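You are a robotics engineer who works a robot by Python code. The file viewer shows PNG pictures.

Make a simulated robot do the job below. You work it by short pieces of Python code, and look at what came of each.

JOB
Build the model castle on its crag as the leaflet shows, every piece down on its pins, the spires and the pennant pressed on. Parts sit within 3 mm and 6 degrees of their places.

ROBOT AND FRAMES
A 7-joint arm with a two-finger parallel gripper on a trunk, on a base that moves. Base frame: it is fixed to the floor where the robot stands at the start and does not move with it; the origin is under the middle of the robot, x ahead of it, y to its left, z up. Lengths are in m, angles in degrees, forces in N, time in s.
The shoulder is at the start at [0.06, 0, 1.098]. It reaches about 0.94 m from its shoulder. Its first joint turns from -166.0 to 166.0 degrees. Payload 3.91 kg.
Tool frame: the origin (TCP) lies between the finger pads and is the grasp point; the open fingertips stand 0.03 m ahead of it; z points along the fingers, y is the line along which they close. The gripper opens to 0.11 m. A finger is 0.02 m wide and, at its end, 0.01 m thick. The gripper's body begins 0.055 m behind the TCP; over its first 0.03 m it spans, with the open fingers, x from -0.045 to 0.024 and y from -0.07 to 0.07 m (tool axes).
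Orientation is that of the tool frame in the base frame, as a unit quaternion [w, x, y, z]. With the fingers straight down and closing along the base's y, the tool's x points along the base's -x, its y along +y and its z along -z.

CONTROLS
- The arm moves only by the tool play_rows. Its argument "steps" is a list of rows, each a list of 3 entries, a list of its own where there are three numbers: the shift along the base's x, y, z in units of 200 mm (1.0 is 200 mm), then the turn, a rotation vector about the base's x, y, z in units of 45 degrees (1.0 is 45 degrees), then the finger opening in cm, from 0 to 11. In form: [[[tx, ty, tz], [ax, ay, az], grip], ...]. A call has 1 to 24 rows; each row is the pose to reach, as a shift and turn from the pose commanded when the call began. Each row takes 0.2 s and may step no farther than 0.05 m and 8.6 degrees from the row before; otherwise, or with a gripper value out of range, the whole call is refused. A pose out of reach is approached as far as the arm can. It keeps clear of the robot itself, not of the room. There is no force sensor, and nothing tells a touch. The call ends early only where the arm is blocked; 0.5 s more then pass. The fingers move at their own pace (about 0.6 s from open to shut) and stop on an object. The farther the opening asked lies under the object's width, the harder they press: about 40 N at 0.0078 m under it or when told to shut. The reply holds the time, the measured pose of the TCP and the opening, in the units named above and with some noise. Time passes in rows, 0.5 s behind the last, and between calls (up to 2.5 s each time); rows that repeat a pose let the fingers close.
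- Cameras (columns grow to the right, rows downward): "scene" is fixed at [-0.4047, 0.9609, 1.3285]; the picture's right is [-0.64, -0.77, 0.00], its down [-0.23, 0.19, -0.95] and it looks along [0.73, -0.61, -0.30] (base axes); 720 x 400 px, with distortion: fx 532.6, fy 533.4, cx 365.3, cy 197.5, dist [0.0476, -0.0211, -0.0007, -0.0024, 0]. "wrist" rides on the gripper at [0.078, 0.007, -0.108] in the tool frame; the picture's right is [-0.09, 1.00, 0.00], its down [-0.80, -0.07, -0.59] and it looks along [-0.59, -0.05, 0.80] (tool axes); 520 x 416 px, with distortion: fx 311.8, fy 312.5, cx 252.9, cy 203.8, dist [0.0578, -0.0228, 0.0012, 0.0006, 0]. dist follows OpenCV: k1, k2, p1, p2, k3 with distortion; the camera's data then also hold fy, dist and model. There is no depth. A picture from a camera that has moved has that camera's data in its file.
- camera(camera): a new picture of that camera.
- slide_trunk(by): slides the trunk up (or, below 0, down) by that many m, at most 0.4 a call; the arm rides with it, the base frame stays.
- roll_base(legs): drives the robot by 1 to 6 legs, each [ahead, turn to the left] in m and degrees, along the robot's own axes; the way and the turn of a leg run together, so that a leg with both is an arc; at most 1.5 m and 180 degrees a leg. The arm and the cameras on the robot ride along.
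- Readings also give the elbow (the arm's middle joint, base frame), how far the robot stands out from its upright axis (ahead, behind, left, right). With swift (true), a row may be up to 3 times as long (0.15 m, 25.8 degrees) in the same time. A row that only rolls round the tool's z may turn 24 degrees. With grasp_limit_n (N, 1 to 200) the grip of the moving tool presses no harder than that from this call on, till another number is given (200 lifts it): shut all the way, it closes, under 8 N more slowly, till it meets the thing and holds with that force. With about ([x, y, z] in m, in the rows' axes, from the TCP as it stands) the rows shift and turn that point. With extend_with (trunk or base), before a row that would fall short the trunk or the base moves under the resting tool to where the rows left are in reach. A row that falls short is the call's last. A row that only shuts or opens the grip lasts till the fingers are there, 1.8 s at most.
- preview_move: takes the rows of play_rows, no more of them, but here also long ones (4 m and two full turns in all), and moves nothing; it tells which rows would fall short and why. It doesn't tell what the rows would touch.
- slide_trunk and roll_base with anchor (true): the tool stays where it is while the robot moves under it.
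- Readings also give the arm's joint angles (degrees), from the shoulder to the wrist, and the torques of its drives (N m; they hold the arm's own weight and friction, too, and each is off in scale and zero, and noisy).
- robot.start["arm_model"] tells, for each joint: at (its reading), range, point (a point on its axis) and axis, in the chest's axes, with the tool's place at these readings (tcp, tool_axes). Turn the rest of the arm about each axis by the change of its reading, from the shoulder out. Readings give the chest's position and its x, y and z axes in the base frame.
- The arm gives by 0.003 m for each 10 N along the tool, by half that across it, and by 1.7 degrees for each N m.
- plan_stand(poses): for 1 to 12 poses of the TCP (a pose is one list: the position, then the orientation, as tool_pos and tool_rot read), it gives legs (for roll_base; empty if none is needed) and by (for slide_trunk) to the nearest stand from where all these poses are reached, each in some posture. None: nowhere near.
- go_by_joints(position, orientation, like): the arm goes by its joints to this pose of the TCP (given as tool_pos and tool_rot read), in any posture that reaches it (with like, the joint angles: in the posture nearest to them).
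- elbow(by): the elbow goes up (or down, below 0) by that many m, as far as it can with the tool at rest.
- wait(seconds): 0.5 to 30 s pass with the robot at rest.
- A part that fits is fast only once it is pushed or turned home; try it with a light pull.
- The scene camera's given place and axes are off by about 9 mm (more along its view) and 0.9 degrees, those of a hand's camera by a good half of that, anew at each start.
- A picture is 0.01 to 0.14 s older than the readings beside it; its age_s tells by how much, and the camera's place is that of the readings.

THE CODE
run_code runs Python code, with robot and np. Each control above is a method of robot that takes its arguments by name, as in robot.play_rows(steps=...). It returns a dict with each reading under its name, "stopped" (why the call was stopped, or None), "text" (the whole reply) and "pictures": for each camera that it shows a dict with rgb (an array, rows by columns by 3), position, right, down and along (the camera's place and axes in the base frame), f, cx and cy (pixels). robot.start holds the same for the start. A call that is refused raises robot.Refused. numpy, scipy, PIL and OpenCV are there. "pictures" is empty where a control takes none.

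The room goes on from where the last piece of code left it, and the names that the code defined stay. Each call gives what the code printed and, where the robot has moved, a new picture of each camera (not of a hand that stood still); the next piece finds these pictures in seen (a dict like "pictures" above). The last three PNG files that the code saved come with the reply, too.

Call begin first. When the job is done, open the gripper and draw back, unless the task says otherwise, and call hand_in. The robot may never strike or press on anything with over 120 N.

Request:
begin()

```text
The code runs in /workdir/runs/start0.
time_s: 0.0
tool_pos: [0.3266, -0.1572, 1.1246]
tool_rot: [0.0, 0.0, 1.0, 0.0]
width: 0.1101
joint angles: [-30.1, -13.1, -53.3, 128.5, -12.1, 60.0, -16.3]
joint torques: [0.2, -1.05, 1.52, -7.67, 0.0, 0.0, 0.07]
elbow: [0.0229, -0.0587, 1.4751]
trunk travel left (down, up): [-0.543, 0.067]
robot x, y, heading: [0.0033, 0.0016, 0.2]
stands out: [0.378, 0.25, 0.258, 0.258]
chest position: [0.0009, -0.0002, 1.0975]
chest axes: [[1.0, 0.0, 0.0], [0.0, 1.0, 0.0], [0.0, 0.0, 1.0]]
at 0 s; pictures: scene, wrist
```

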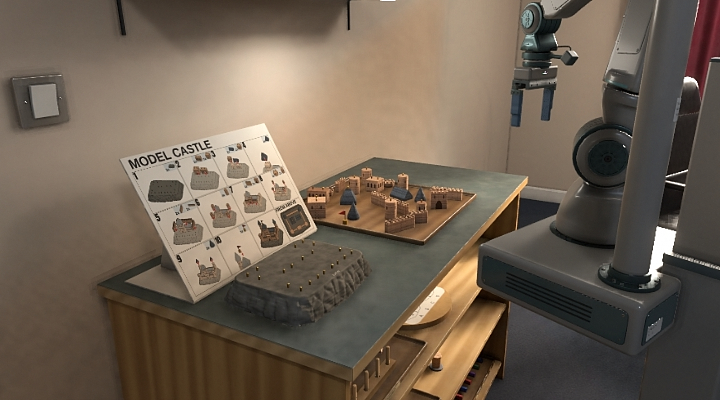

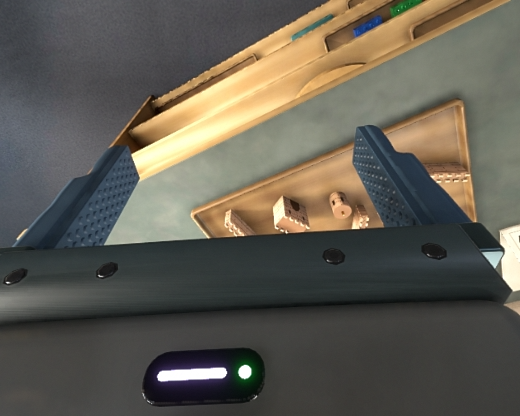

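```python
import pprint
st=robot.start
for k,v in st.items():
    if k!='pictures': print(k, v)
for c,p in st['pictures'].items():
    print(c,{k:v for k,v in p.items() if k!='rgb'})
from PIL import Image
im=Image.fromarray(st['pictures']['scene']['rgb'])
im.crop((110,110,390,330)).resize((1400,1100),Image.LANCZOS).save('a.png')
im.crop((280,150,500,260)).resize((1540,770),Image.LANCZOS).save('b.png')
import os; print(os.getcwd(), os.listdir('.'))
```

```text
stopped None
text time_s: 0.0
tool_pos: [0.3266, -0.1572, 1.1246]
tool_rot: [0.0, 0.0, 1.0, 0.0]
width: 0.1101
joint angles: [-30.1, -13.1, -53.3, 128.5, -12.1, 60.0, -16.3]
joint torques: [0.2, -1.05, 1.52, -7.67, 0.0, 0.0, 0.07]
elbow: [0.0229, -0.0587, 1.4751]
trunk travel left (down, up): [-0.543, 0.067]
robot x, y, heading: [0.0033, 0.0016, 0.2]
stands out: [0.378, 0.25, 0.258, 0.258]
chest position: [0.0009, -0.0002, 1.0975]
chest axes: [[1.0, 0.0, 0.0], [0.0, 1.0, 0.0], [0.0, 0.0, 1.0]]
time_s 0.0
tool_pos [0.3266, -0.1572, 1.1246]
tool_rot [0.0, 0.0, 1.0, 0.0]
width 0.1101
joint angles [-30.1, -13.1, -53.3, 128.5, -12.1, 60.0, -16.3]
joint torques [0.2, -1.05, 1.52, -7.67, 0.0, 0.0, 0.07]
elbow [0.0229, -0.0587, 1.4751]
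trunk travel left (down, up) [-0.543, 0.067]
robot x, y, heading [0.0033, 0.0016, 0.2]
stands out [0.378, 0.25, 0.258, 0.258]
chest position [0.0009, -0.0002, 1.0975]
chest axes [[1.0, 0.0, 0.0], [0.0, 1.0, 0.0], [0.0, 0.0, 1.0]]
arm_model {'at': [-30.09, -13.08, -53.27, 128.51, -12.14, 59.95, -16.27], 'range': [[-164.0, 164.0], [-84.0, 118.0], [-147.0, 147.0], [2.0, 147.0], [-164.0, 164.0], [-115.0, 115.0], [-172.0, 172.0]], 'point': [[0.06, 0.0, -0.1599], [0.06, 0.0, 0.0001], [0.0377, -0.013, 0.1111], [0.0198, -0.0583, 0.3753], [0.1284, -0.0984, 0.3512], [0.3261, -0.1563, 0.2321], [0.3261, -0.1564, 0.1621]], 'axis': [[0.0, 0.0, -1.0], [-0.5014, 0.8652, 0.0], [-0.1959, -0.1135, 0.974], [0.3756, 0.9088, 0.1815], [0.8307, -0.2434, -0.5006], [0.2808, 0.9598, -0.0006], [-0.0001, -0.0006, -1.0]], 'slides': [False, False, False, False, False, False, False], 'tcp': [0.3261, -0.1565, 0.0271], 'tool_axes': [[-1.0, 0.0007, 0.0001], [0.0007, 1.0, -0.0006], [-0.0001, -0.0006, -1.0]]}
scene {'position': array([-0.4047,  0.9609,  1.3285]), 'right': array([-0.6434, -0.7655,  0.    ]), 'down': array([-0.2273,  0.1911, -0.9549]), 'along': array([ 0.731 , -0.6144, -0.297 ]), 'f': 532.6, 'cx': 365.3, 'cy': 197.5, 'fy': 533.4, 'dist': array([ 0.0476, -0.0211, -0.0007, -0.0024,  0.    ]), 'model': 'radial', 'age_s': 0.028}
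wrist {'position': array([ 0.2478, -0.151 ,  1.2339]), 'right': array([0.0893, 0.996 , 0.    ]), 'down': array([ 0.8008, -0.0718,  0.5947]), 'along': array([ 0.5923, -0.0531, -0.8039]), 'f': 311.8, 'cx': 252.9, 'cy': 203.8, 'fy': 312.5, 'dist': array([ 0.0578, -0.0228,  0.0012,  0.0006,  0.    ]), 'model': 'radial', 'age_s': 0.04}
/workdir/runs/start0 ['now.json', '.link', '.new', 'a.png', '.mark', '.shown', 'printed.txt', 'pics', 'b.png']
at 0 s; pictures: a.png, b.png
```

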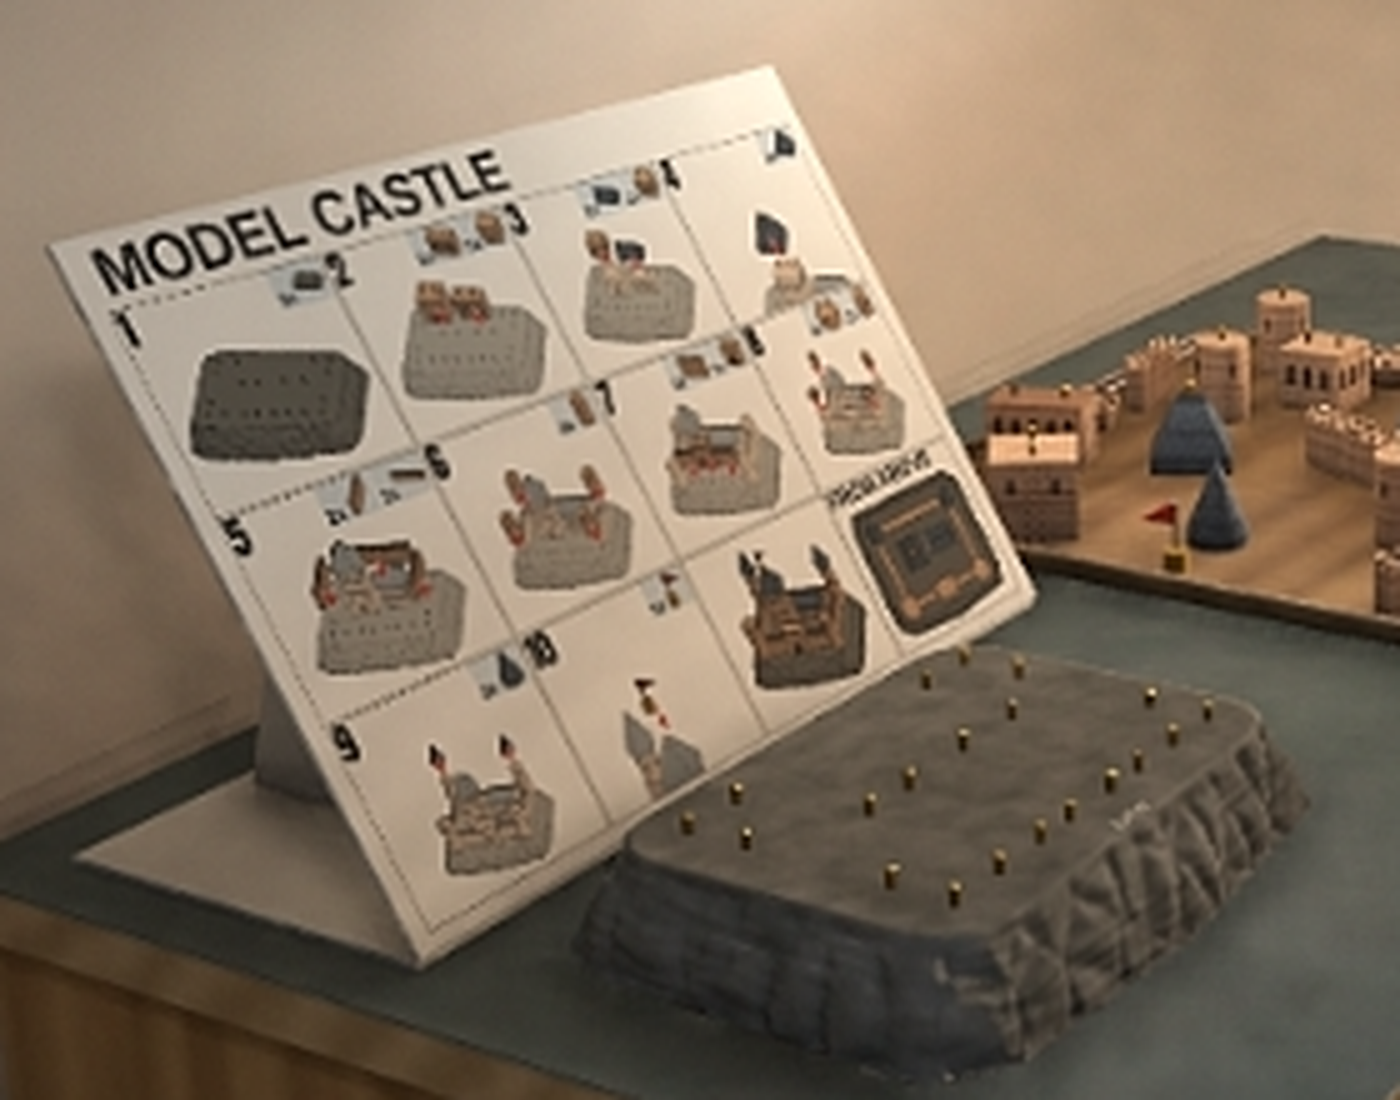

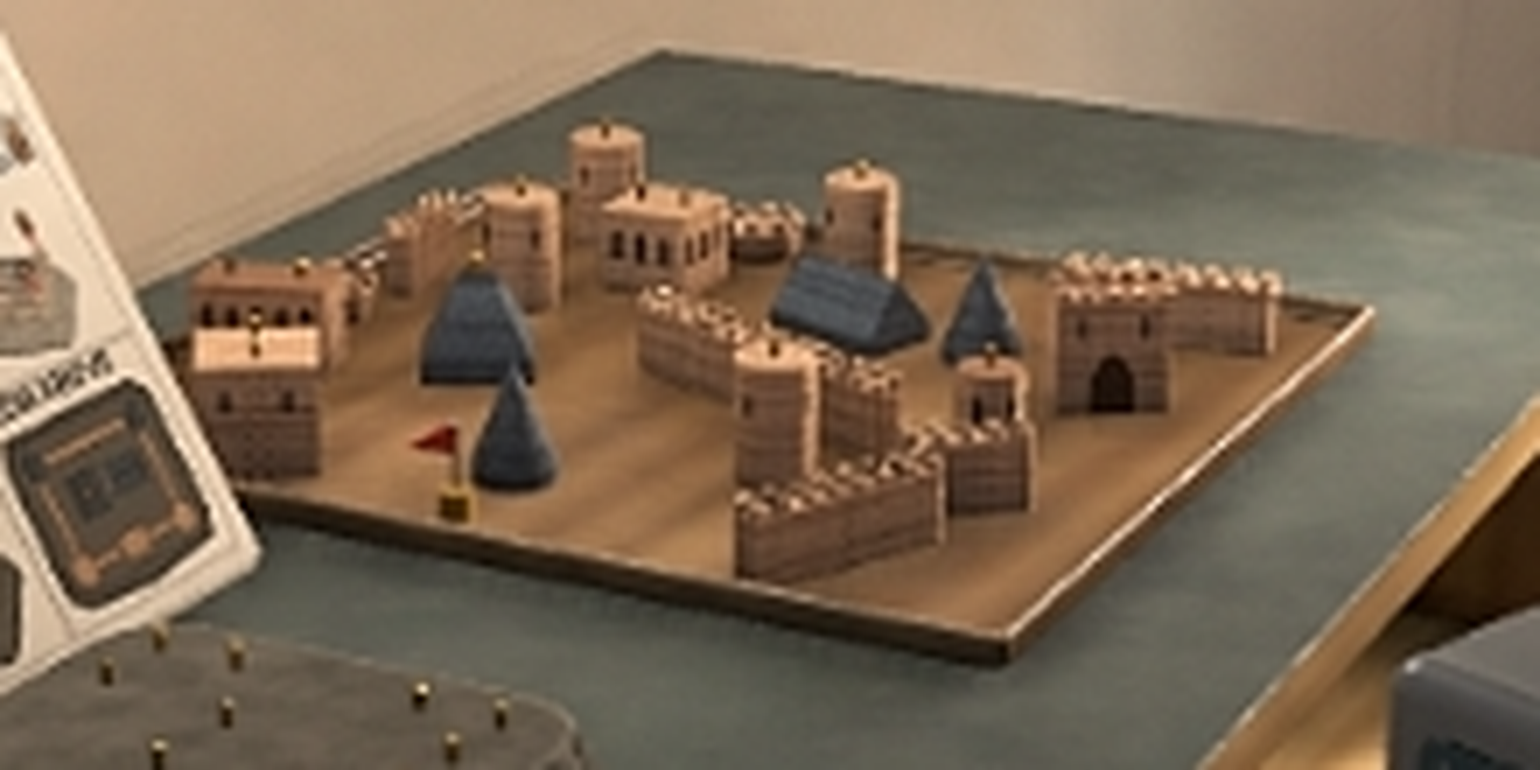

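```python
import time, cv2, pickle
from scipy.spatial.transform import Rotation as Rot
np.set_printoptions(precision=4,suppress=True,linewidth=160)
def Kof(p): return np.array([[p['f'],0,p['cx']],[0,p['fy'],p['cy']],[0,0,1.]])
def Rof(p): return np.array([p['right'],p['down'],p['along']],float).T
def ray(p,uv):
    n=cv2.undistortPoints(np.array(uv,float).reshape(-1,1,2),Kof(p),np.array(p['dist'],float)).reshape(-1,2)
    d=np.c_[n,np.ones(len(n))]@Rof(p).T
    return d/np.linalg.norm(d,axis=1)[:,None]
def onz(p,uv,z):
    d=ray(p,uv); o=np.array(p['position']); t=(z-o[2])/d[:,2]
    return o+d*t[:,None]
def proj(p,P):
    P=np.array(P,float).reshape(-1,3); c=(P-p['position'])@Rof(p)
    return cv2.projectPoints(c,np.zeros(3),np.zeros(3),Kof(p),np.array(p['dist'],float))[0].reshape(-1,2)
def tri(obs):
    A=np.zeros((3,3));b=np.zeros(3)
    for p,uv in obs:
        d=ray(p,uv)[0];M=np.eye(3)-np.outer(d,d);A+=M;b+=M@p['position']
    X=np.linalg.solve(A,b)
    return X,[np.linalg.norm(proj(p,X)[0]-uv) for p,uv in obs]
S0=st['pictures']['scene'];W0=st['pictures']['wrist']
print(tri([(S0,(476,194)),(W0,(191,212))]))
print(tri([(S0,(424,241)),(W0,(462,100))]))
print(tri([(S0,(528,177)),(W0,(153,96))]))
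print(os.listdir('pics'))
```

```text
(array([ 0.5352, -0.2666,  0.8654]), [np.float64(2.763796903383737), np.float64(5.366780903496019)])
(array([0.4038, 0.0927, 0.8502]), [np.float64(2.5562684359323895), np.float64(4.963375623903326)])
(array([ 0.3382, -0.2354,  0.9654]), [np.float64(6.011593894000775), np.float64(19.232786388066135)])
['001_scene.png', '000_scene.png', '000_wrist.json', '000_scene.json', '001_wrist.json', '001_wrist.png', '000_wrist.png', '001_scene.json']
at 0 s; pictures: none, as the robot has not moved
```

```python
for n,uv,z in [('tab',(528,177),.84),('tab',(374,157),.84),('tab',(353,370),.84),('tab',(98,285),.84),('tray',(476,194),.85),('tray',(424,241),.85),('leafL',(194,303),.84),('leafR',(317,230),.84),
 ('crag',(235,280),.88),('crag',(311,297),.88),('crag',(362,251),.88),('crag',(303,239),.88),('cragb',(314,322),.84)]:
    print(n,onz(S0,uv,z)[0])
print(ray(S0,(120,159)),ray(S0,(264,123)))
print([m for m in dir(robot) if not m.startswith('_')])
```

```text
tab [ 0.6147 -0.6427  0.84  ]
tab [ 1.2004 -0.4346  0.84  ]
tab [0.1387 0.5282 0.84  ]
tab [0.6901 0.7394 0.84  ]
tray [ 0.5807 -0.3139  0.85  ]
tray [0.4142 0.0888 0.85  ]
leafL [0.4941 0.6254 0.84  ]
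leafR [0.6619 0.2272 0.84  ]
crag [0.4564 0.5582 0.88  ]
crag [0.3077 0.4875 0.88  ]
crag [0.4086 0.2866 0.88  ]
crag [0.5479 0.3445 0.88  ]
cragb [0.2913 0.4938 0.84  ]
[[ 0.9445 -0.2542 -0.208 ]] [[ 0.861  -0.4829 -0.1598]]
['Refused', 'start']
at 0 s; pictures: none, as the robot has not moved
```

```python
def q2R(q): return Rot.from_quat([q[1],q[2],q[3],q[0]])
def R2q(R):
    q=R.as_quat(); return [q[3],q[0],q[1],q[2]]
RD=q2R([0,0,1,0])
class G: pass
g=G(); g.p=np.array(st['tool_pos']); g.R=q2R(st['tool_rot']); g.w=11.0; g.last=st; g.log=[]
def Rz(a): return Rot.from_euler('z',a,degrees=True)
def ori(yaw,tilt=0,roll=0):
    # yaw: direction in which the camera looks; tilt>0: fingers lean forward (away from camera side)
    return Rz(yaw)*Rot.from_euler('y',-tilt,degrees=True)*Rot.from_euler('x',roll,degrees=True)*RD
def rows_to(p,R,w,step=0.04,astep=7.0,p0=None,R0=None,ease=True):
    p0=g.p if p0 is None else p0; R0=g.R if R0 is None else R0
    dp=np.array(p)-p0; rv=(R*R0.inv()).as_rotvec()
    n=int(max(1,np.ceil(np.linalg.norm(dp)/step),np.ceil(np.degrees(np.linalg.norm(rv))/astep)))
    return [(p0+dp*(i/n),Rot.from_rotvec(rv*i/n)*R0,w) for i in range(1,n+1)]
def enc(poses):
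    return [[list(map(float,(p-g.p)/0.2)),list(map(float,np.degrees((R*g.R.inv()).as_rotvec())/45)),float(w)] for p,R,w in poses]
def play(poses,**kw):
    r=None
    for i in range(0,len(poses),24):
        ch=poses[i:i+24]
        r=robot.play_rows(steps=enc(ch),**kw); g.last=r
        if r['stopped']:
            print('STOPPED',r['stopped'],r['text']); g.p=np.array(r['tool_pos']); g.R=q2R(r['tool_rot']); g.w=ch[-1][2]
            raise RuntimeError('stopped')
        g.p,g.R,g.w=np.array(ch[-1][0]),ch[-1][1],ch[-1][2]
    return r
def err(r=None):
    r=r or g.last
    return (np.array(r['tool_pos'])-g.p)*1000, np.degrees((q2R(r['tool_rot'])*g.R.inv()).as_rotvec())
def move(p=None,R=None,w=None,step=0.04,astep=7.0,hold=1,v=True,**kw):
    p=g.p if p is None else np.array(p,float); R=g.R if R is None else R; w=g.w if w is None else w
    ps=rows_to(p,R,w,step,astep); ps+=[ps[-1]]*hold
    r=play(ps,**kw)
    if v: print('at',np.array(r['tool_pos']),'err mm/deg',*[np.round(e,2) for e in err(r)],'w',r['width'],'J',r['joint angles'])
    return r
def prev(p,R):
    r=robot.preview_move(steps=enc([(np.array(p),R,g.w)])); print(r['text'])
CAM=np.array([0.078,0.007,-0.108])
def snap(tag='',cam='wrist'):
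    r=robot.camera(camera=cam); p=r['pictures'][cam]; p=dict(p)
    p['tag']=tag; p['cmd_p']=g.p.copy(); p['cmd_R']=g.R
    for k in ('tool_pos','tool_rot','width','joint angles','joint torques','chest position'):
        p[k]=r.get(k)
    p['id']=len(g.log); g.log.append(p); return p
TH=22.0
U=Rz(TH).apply([1,0,0]);V=Rz(TH).apply([0,1,0]);Z=np.array([0,0,1.])
def T(u,v,z): return U*u+V*v+Z*z
def toT(P): return Rz(-TH).apply(P)
print(toT([0.4941,0.6254,0.84]),toT([0.6619,0.2272,0.84]),toT([0.43,0.42,.88]),toT([0.58,-.31,.85]),toT([.414,.089,.85]))
def look(target,dist,yaw,tilt,off=20):
    R=ori(yaw,tilt); d=R.apply([-np.sin(np.radians(off)),0,np.cos(np.radians(off))])
    return np.array(target)-d*dist-R.apply(CAM),R
LC=T(0.69+0.075,0.18,0.84+0.13)
p,R=look(LC,0.42,TH,35); print(p,toT(p)); prev(p,R)
r=robot.camera(camera='wrist'); print(r.keys(), r['text'])
```

```text
[0.6924 0.3948 0.84  ] [ 0.6988 -0.0373  0.84  ] [0.556  0.2283 0.88  ] [ 0.4216 -0.5047  0.85  ] [ 0.4172 -0.0726  0.85  ]
[0.4422 0.3652 1.1672] [0.5468 0.173  1.1672]
every row is in reach
dict_keys(['stopped', 'text', 'taken', 'pictures']) taken
at 0 s; pictures: scene, wrist
```

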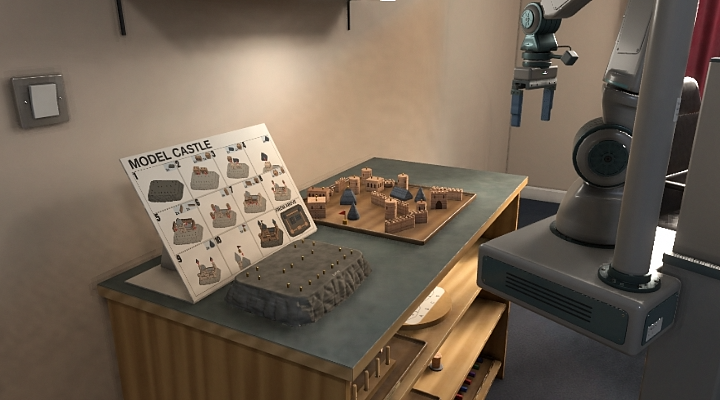

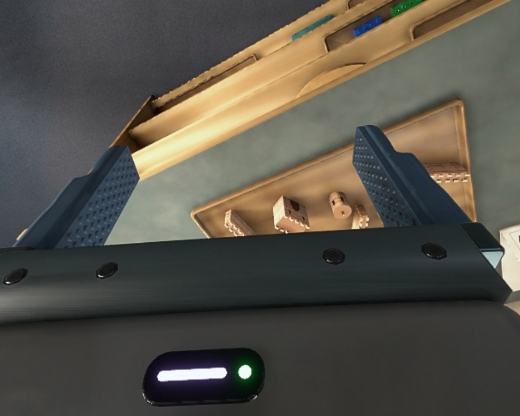

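```python
def snap(tag='',cam='wrist',n=1):
    ps=[robot.camera(camera=cam)['pictures'][cam] for i in range(n)]
    p=dict(ps[0])
    if n>1:
        p['rgb']=np.clip(np.mean([q['rgb'] for q in ps],0)+.5,0,255).astype(np.uint8)
        for k in ('position','right','down','along'): p[k]=np.mean([q[k] for q in ps],0)
        p['sd']=np.std([q['position'] for q in ps],0)
    p['tag']=tag; p['cmd_p']=g.p.copy(); p['cmd_R']=g.R; p['cam']=cam
    for k in ('tool_pos','tool_rot','width','joint angles','joint torques','chest position'):
        p[k]=g.last.get(k)
    p['id']=len(g.log); g.log.append(p); return p
def show(p,name='a.png',box=None,s=3,rot=False,gain=1.0):
    a=p['rgb'] if isinstance(p,dict) else p
    if gain!=1: a=np.clip(255*(a/255.)**(1/gain),0,255).astype(np.uint8)
    im=Image.fromarray(a)
    if box is None: box=(0,0,520,250) if a.shape[1]==520 else (0,0,a.shape[1],a.shape[0])
    im=im.crop(box); im=im.resize((int(im.width*s),int(im.height*s)),Image.BICUBIC)
    if rot: im=im.rotate(180)
    im.save(name); return im
p,R=look(LC,0.42,TH,35)
move(g.p+[0.05,0.1,0.08]); r=move(p,R); print(r['text'])
a=snap('leaf',n=4); print(a['sd']); show(a,rot=True)
```

```text
at [ 0.3757 -0.0545  1.2049] err mm/deg [-0.9  2.7  0.3] [-0.11  0.   -0.11] w 0.1101 J [-34.0, -12.5, -37.2, 117.0, -7.9, 73.2, -0.2]
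at [0.4419 0.3648 1.1697] err mm/deg [-0.27 -0.44  2.53] [ 0.1   0.03 -0.08] w 0.1101 J [-57.5, 8.8, -8.8, 109.3, -26.3, 32.9, 45.9]
time_s: 4.3
tool_pos: [0.4419, 0.3648, 1.1697]
tool_rot: [0.295, -0.181, 0.936, 0.058]
width: 0.1101
joint angles: [-57.5, 8.8, -8.8, 109.3, -26.3, 32.9, 45.9]
joint torques: [0.28, -13.35, 0.09, -8.42, -0.19, -0.58, 0.05]
elbow: [0.1165, 0.0762, 1.4691]
joints allow a turn about the tool's z of: [130.0, -230.0]
trunk travel left (down, up): [-0.543, 0.067]
robot x, y, heading: [0.0033, 0.0016, 0.2]
stands out: [0.49, 0.25, 0.435, 0.258]
chest position: [0.0009, -0.0004, 1.0978]
chest axes: [[1.0, 0.0, 0.0], [0.0, 1.0, 0.0002], [0.0, -0.0002, 1.0]]
[0. 0. 0.]
at 4 s; pictures: scene, wrist, a.png
```

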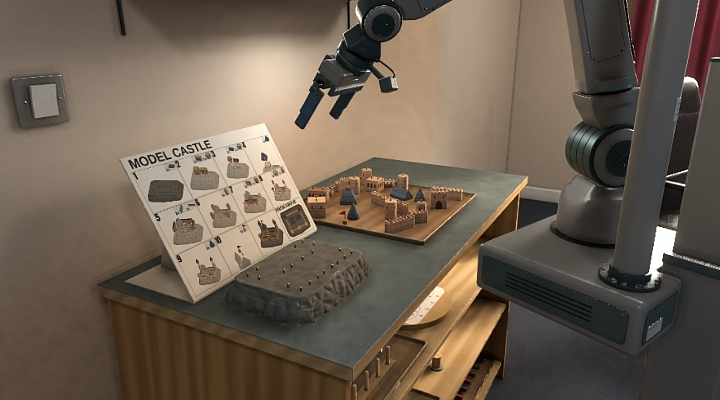

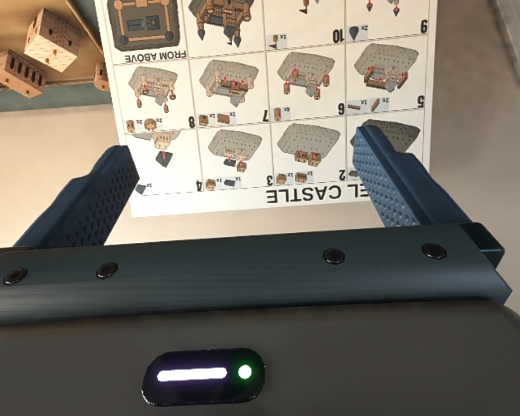

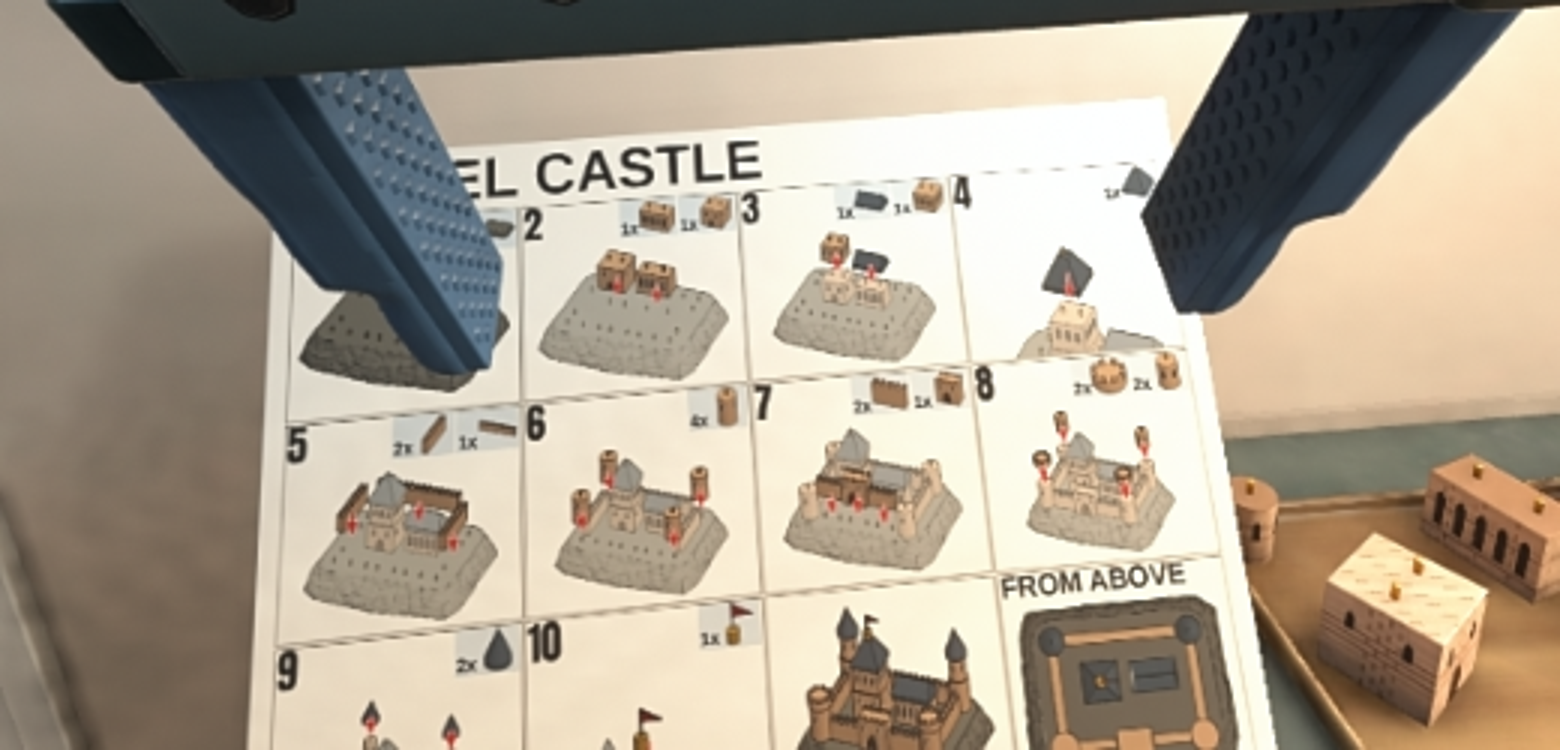

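```python
r=robot.wait(seconds=1); g.last=r; print(err())
a=snap('leaf',n=2)
p,R=look(LC+[0,0,-0.05]+V*0.0,0.36,TH,30)
move(p,R,hold=3)
b=snap('leaf',n=2); show(b,rot=True)
X,e=tri([(S0,(264,123)),(a,(131.7,217.3))]); print(toT(X),e)
X,e=tri([(S0,(178.5,165)),(a,(345.5,180.5))]); print(toT(X),e)
```

```text
(array([-0.3737, -0.3363,  2.4274]), array([ 0.0974,  0.0323, -0.0786]))
at [0.5022 0.3909 1.0986] err mm/deg [0.71 1.7  1.73] [-0.    0.14 -0.27] w 0.1101 J [-50.2, 22.5, -6.1, 100.5, -18.0, 30.5, 36.7]
[ 0.8245 -0.0115  1.0976] [np.float64(5.468816429541048), np.float64(9.7020015690458)]
[0.818  0.2803 1.0615] [np.float64(2.7900322609761714), np.float64(4.1122386934500845)]
at 7 s; pictures: scene, wrist, a.png
```

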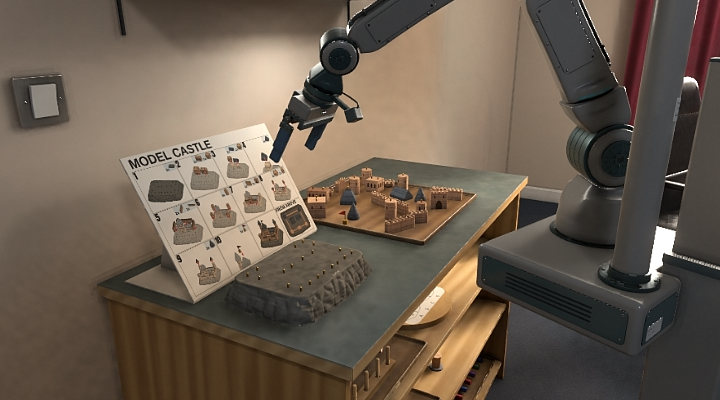

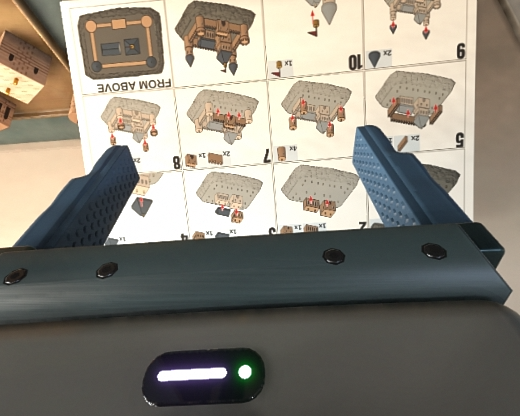

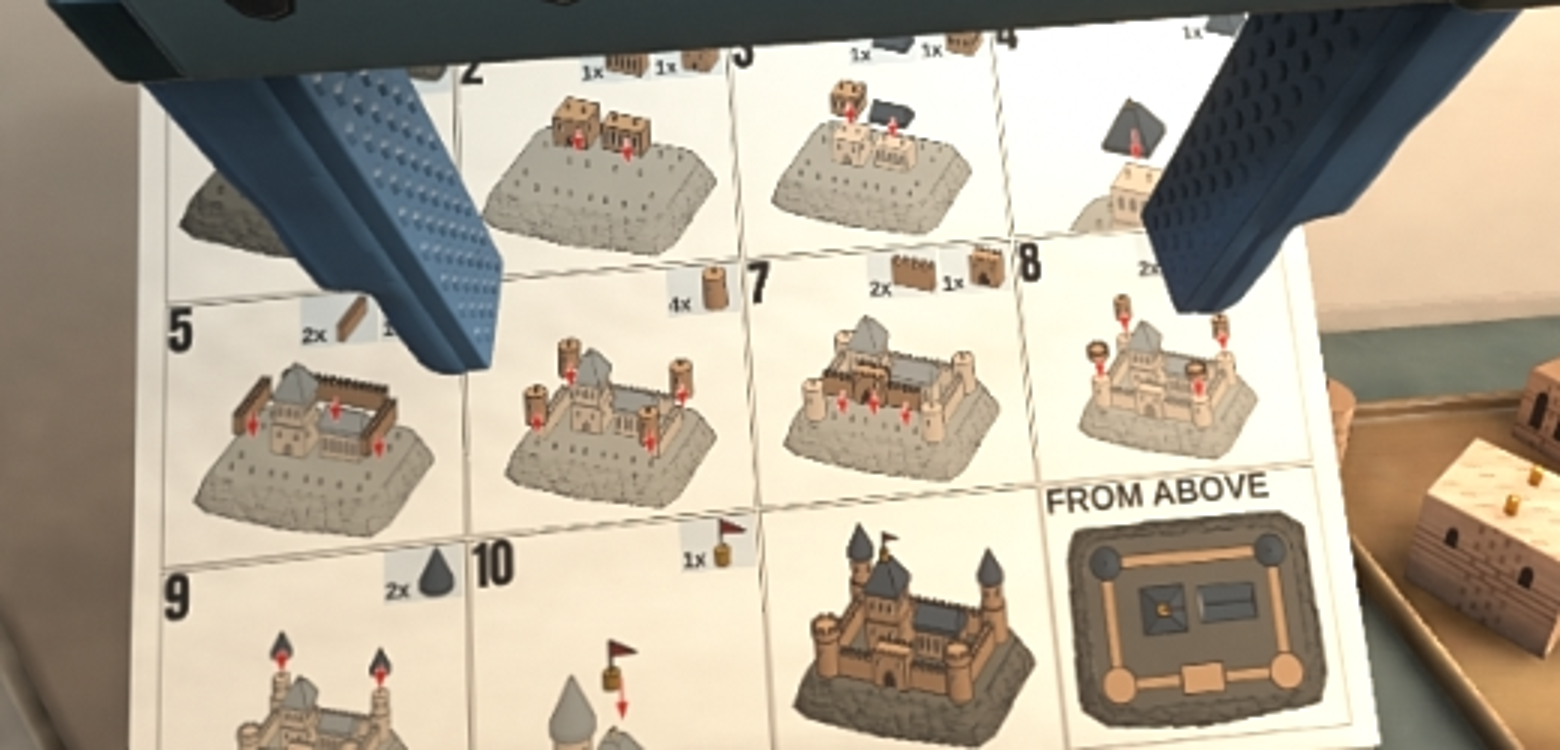

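```python
def ur(x,y,s=3): return (520-x/s-0.5,250-y/s-0.5)
pairs=[((524,621),(467,542)),((763,594),(759,511)),((995,573),(1038,485)),((749,381),(745,259)),((973,362),(1012,236)),((280,646),(163,574)),((1220,553),(1311,465)),((286,423),(166,302))]
for pa,pb in pairs:
    X,e=tri([(a,ur(*pa)),(b,ur(*pb))]); print(toT(X),np.round(e,2))
```

```text
[0.7224 0.2786 0.919 ] [0.25 0.29]
[0.7015 0.1845 0.9402] [0.5  0.64]
[0.7565 0.0802 0.8857] [0.27 0.31]
[0.8    0.1851 0.9676] [0.09 0.09]
[0.8101 0.0773 0.9618] [0.53 0.64]
[0.7266 0.373  0.9157] [0.65 0.77]
[ 0.7473 -0.018   0.8943] [0.59 0.68]
[0.7784 0.3796 0.9822] [0.04 0.05]
at 7 s; pictures: none, as the robot has not moved
```

```python
p,R=look(LC+[0,0,-0.03]+V*0.1,0.36,TH,30); move(p,R,hold=3); c=snap('leaf',n=2)
p,R=look(LC+[0,0,-0.03]-V*0.1,0.36,TH,30); move(p,R,hold=3); d=snap('leaf',n=2)
mask=np.full((416,520),255,np.uint8)
cv2.fillPoly(mask,[np.array([(0,240),(70,175),(110,140),(132,143),(143,180),(112,240),(395,220),(350,160),(355,120),(385,122),(420,150),(480,215),(520,225),(520,416),(0,416)])],0)
sift=cv2.SIFT_create()
def feats(p,s=2):
    gi=cv2.resize(cv2.cvtColor(p['rgb'],cv2.COLOR_RGB2GRAY),None,fx=s,fy=s,interpolation=cv2.INTER_CUBIC)
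    k,de=sift.detectAndCompute(gi,cv2.resize(mask,None,fx=s,fy=s,interpolation=cv2.INTER_NEAREST))
    return (np.array([x.pt for x in k])+0.5)/s-0.5,de
def match(p,q):
    k1,d1=feats(p);k2,d2=feats(q)
    m=[x for x,y in cv2.BFMatcher().knnMatch(d1,d2,k=2) if x.distance<0.7*y.distance]
    return k1[[x.queryIdx for x in m]],k2[[x.trainIdx for x in m]]
A,B=match(c,d); P=[]
for x,y in zip(A,B):
    X,e=tri([(c,x),(d,y)])
    if max(e)<2: P.append(toT(X))
P=np.array(P); print(len(A),len(P))
for it in range(4):
    M=np.c_[np.ones(len(P)),P[:,1],P[:,2]-0.84]; co=np.linalg.lstsq(M,P[:,0],rcond=None)[0]; res=P[:,0]-M@co
    P=P[abs(res)<2.5*res.std()]
print(co,res.std(),len(P))
show(c,'a.png',rot=True);show(d,'b.png',rot=True)
```

```text
at [0.4625 0.4814 1.1194] err mm/deg [-1.53 -0.52  2.53] [ 0.08  0.16 -0.14] w 0.1101 J [-59.8, 27.7, -6.3, 88.7, -20.2, 39.9, 45.9]
at [0.5379 0.2966 1.1197] err mm/deg [-1.05  0.12  2.83] [-0.    0.14 -0.27] w 0.1101 J [-36.5, 16.6, -2.9, 105.5, -10.6, 28.9, 20.0]
538 465
[ 0.7797  0.9363 -1.7955] 0.13314378421550951 443
at 10 s; pictures: scene, wrist, a.png, b.png
```

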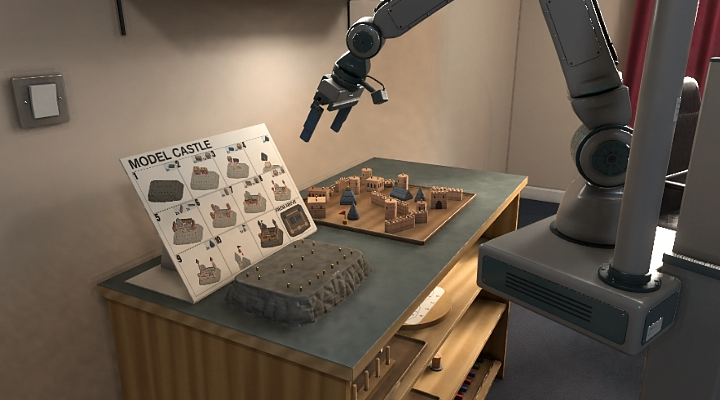

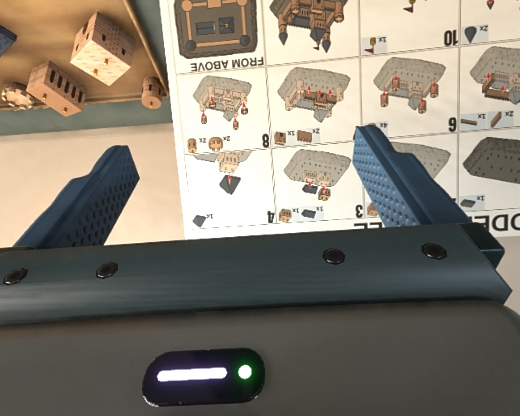

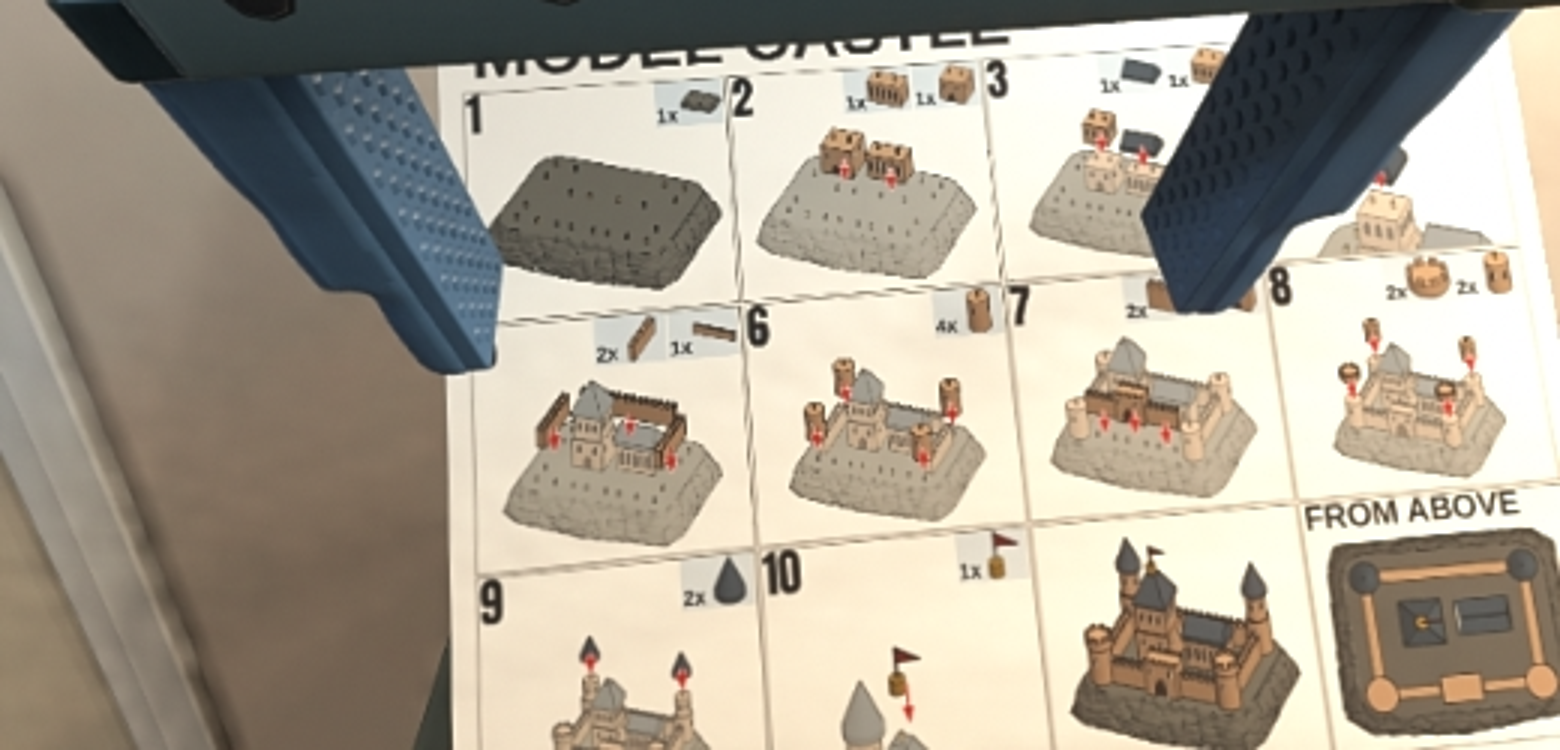

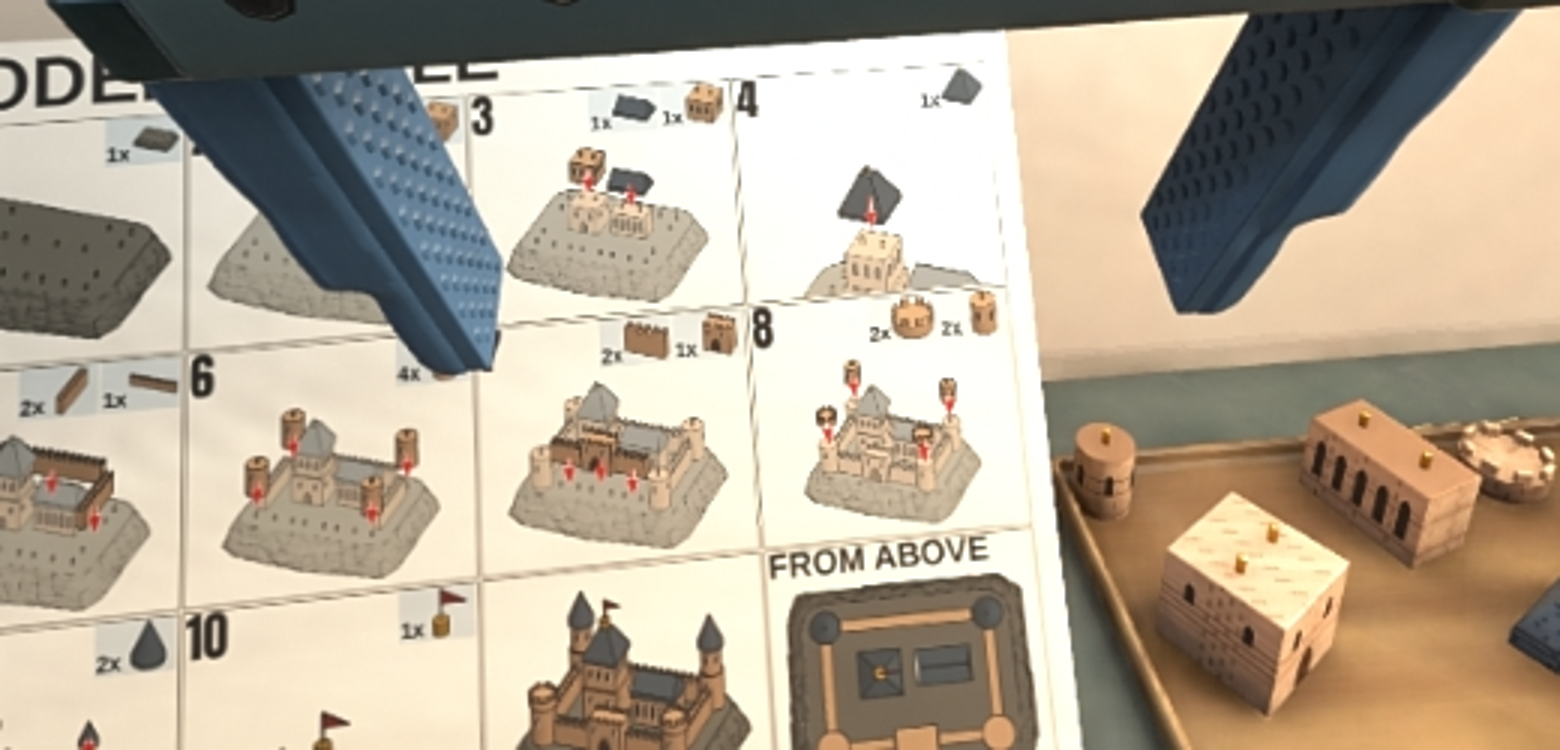

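```python
H,inl=cv2.findHomography(A,B,cv2.RANSAC,1.5); inl=inl.ravel()>0
P=np.array([toT(tri([(c,x),(d,y)])[0]) for x,y in zip(A[inl],B[inl])])
M=np.c_[np.ones(len(P)),P[:,1],P[:,2]-0.84]; co=np.linalg.lstsq(M,P[:,0],rcond=None)[0]; res=P[:,0]-M@co
print(co,res.std(),len(P))
nL=Rz(TH).apply([-1,co[1],co[2]]); nL/=np.linalg.norm(nL); pL=T(co[0],0,0.84)
def onplane(p,uv,n,p0):
    d_=ray(p,uv);o=p['position'];t=((p0-o)@n)/(d_@n);return o+d_*t[:,None]
for nm,im,xy in [('TL',c,(464,93)),('TR',d,(988,63)),('r1L',c,(476,575)),('r1R',d,(1030,528)),('BR',b,(1350,723))]:
    print(nm,toT(onplane(im,ur(*xy),nL,pL)[0]))
```

```text
[ 0.7061 -0.0043  0.5955] 0.0005652148049119731 410
TL [0.8306 0.3849 1.0518]
TR [ 0.8311 -0.0172  1.0496]
r1L [0.742  0.3856 0.903 ]
r1R [ 0.7414 -0.0139  0.8991]
BR [ 0.6976 -0.0134  0.8256]
at 10 s; pictures: none, as the robot has not moved
```

```python
def Lp(v,z): return T(co[0]+co[1]*v+co[2]*(z-0.84),v,z)
eUp=Lp(0,1)-Lp(0,0.9); eUp/=np.linalg.norm(eUp); eR=np.cross(eUp,nL)
def rect(p,C,ex,ey,w,h,res):
    xs=(np.arange(int(w/res))+.5)*res-w/2; ys=h/2-(np.arange(int(h/res))+.5)*res
    X,Y=np.meshgrid(xs,ys); P=C+X[...,None]*ex+Y[...,None]*ey
    c_=(P.reshape(-1,3)-p['position'])@Rof(p); x=c_[:,0]/c_[:,2]; y=c_[:,1]/c_[:,2]
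    k1,k2,p1,p2,k3=p['dist']; r2=x*x+y*y; f=1+k1*r2+k2*r2*r2
    xd=x*f+2*p1*x*y+p2*(r2+2*x*x); yd=y*f+p1*(r2+2*y*y)+2*p2*x*y
    mu=(xd*p['f']+p['cx']).reshape(X.shape).astype(np.float32); mv=(yd*p['fy']+p['cy']).reshape(X.shape).astype(np.float32)
    return cv2.remap(p['rgb'],mu,mv,cv2.INTER_CUBIC)
cells={}
def cell(i):
    v=[0.335,0.235,0.135,0.035][i%4]; z=[1.013,0.938,0.863][i//4]
    p,R=look(Lp(v,z),0.195,TH,35,off=19); move(p,R,hold=3,v=False); q=snap('cell%d'%(i+1),n=3); cells[i]=q
    return rect(q,Lp(v,z),eR,eUp,0.108,0.094,0.00014)
ims=[cell(i) for i in (3,2,1,0)]
Image.fromarray(np.hstack([ims[3],ims[2]])).save('a.png');Image.fromarray(np.hstack([ims[1],ims[0]])).save('b.png')
```

```text
at 16 s; pictures: scene, wrist, a.png, b.png
```

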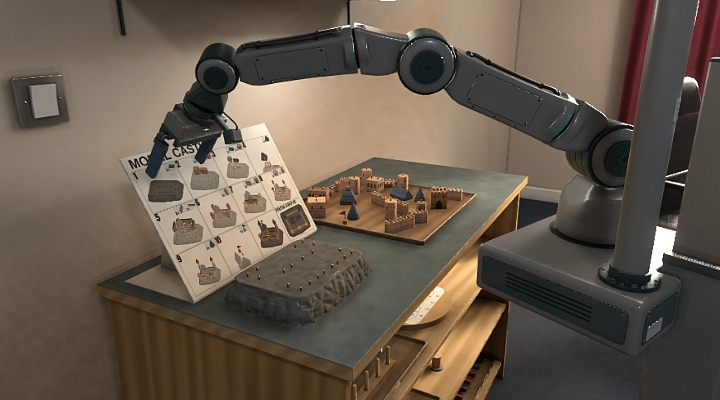

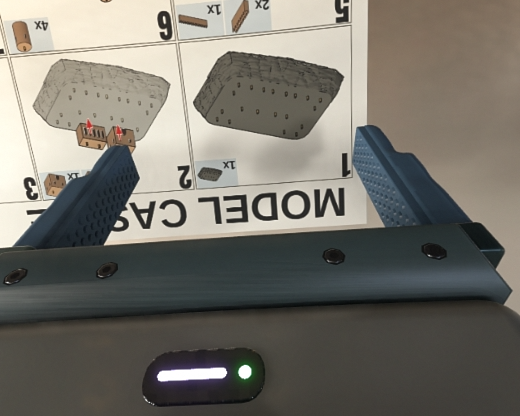

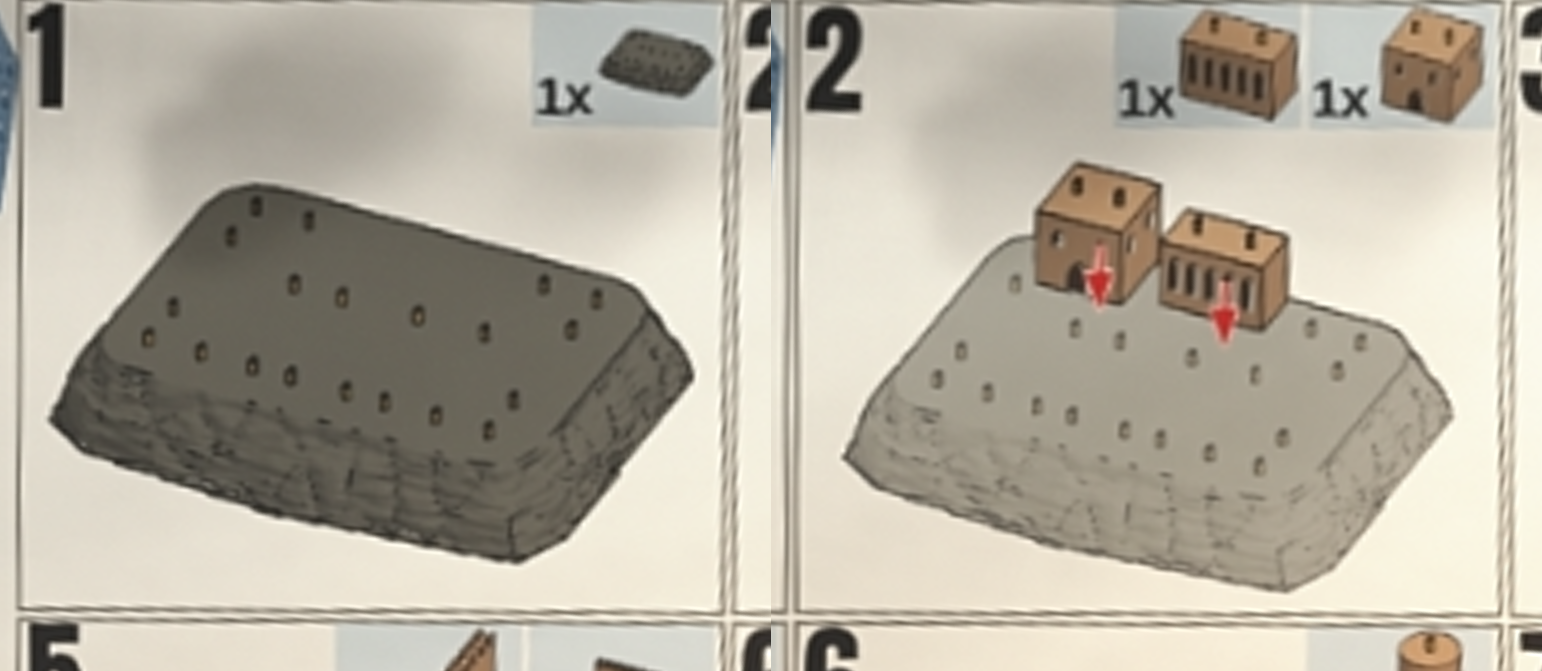

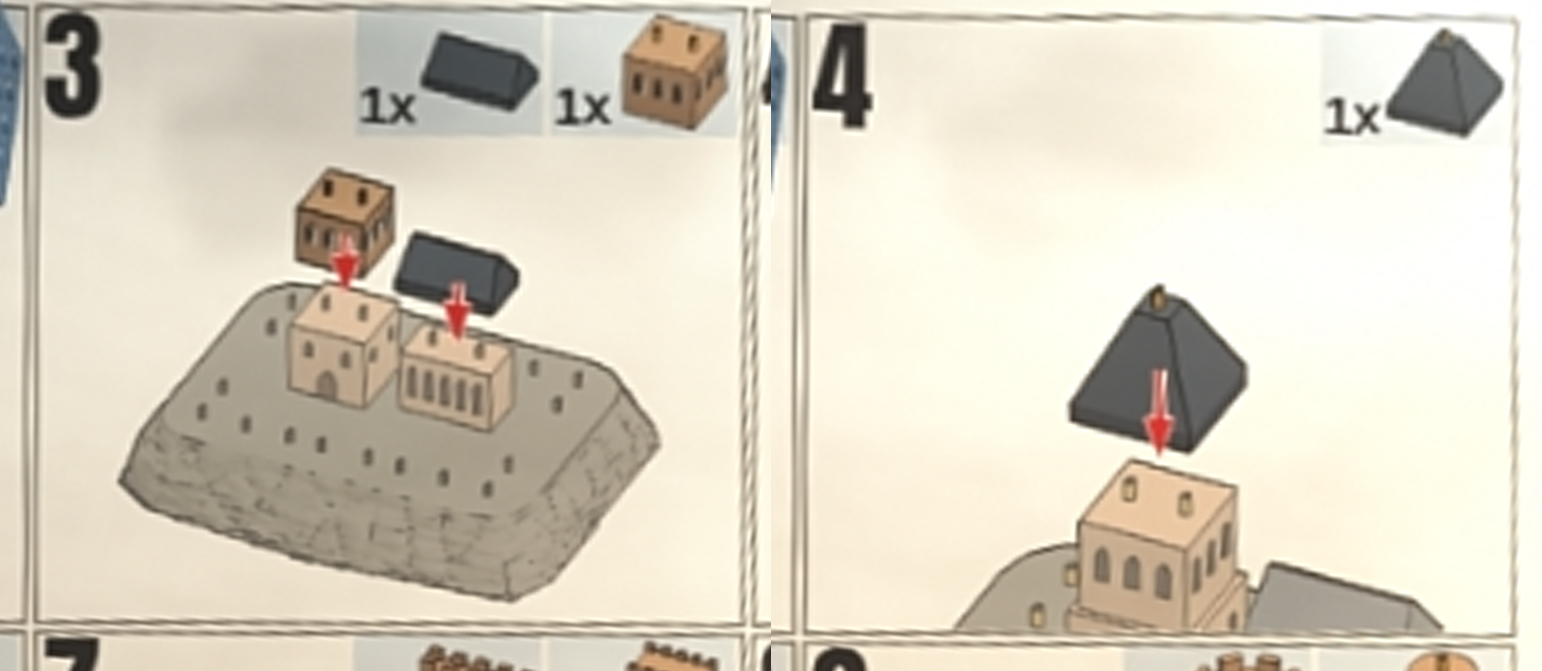

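```python
ims=[cell(i) for i in (4,5,6,7)]
Image.fromarray(np.hstack(ims[:2])).save('a.png');Image.fromarray(np.hstack(ims[2:])).save('b.png')
```

```text
at 21 s; pictures: scene, wrist, a.png, b.png
```

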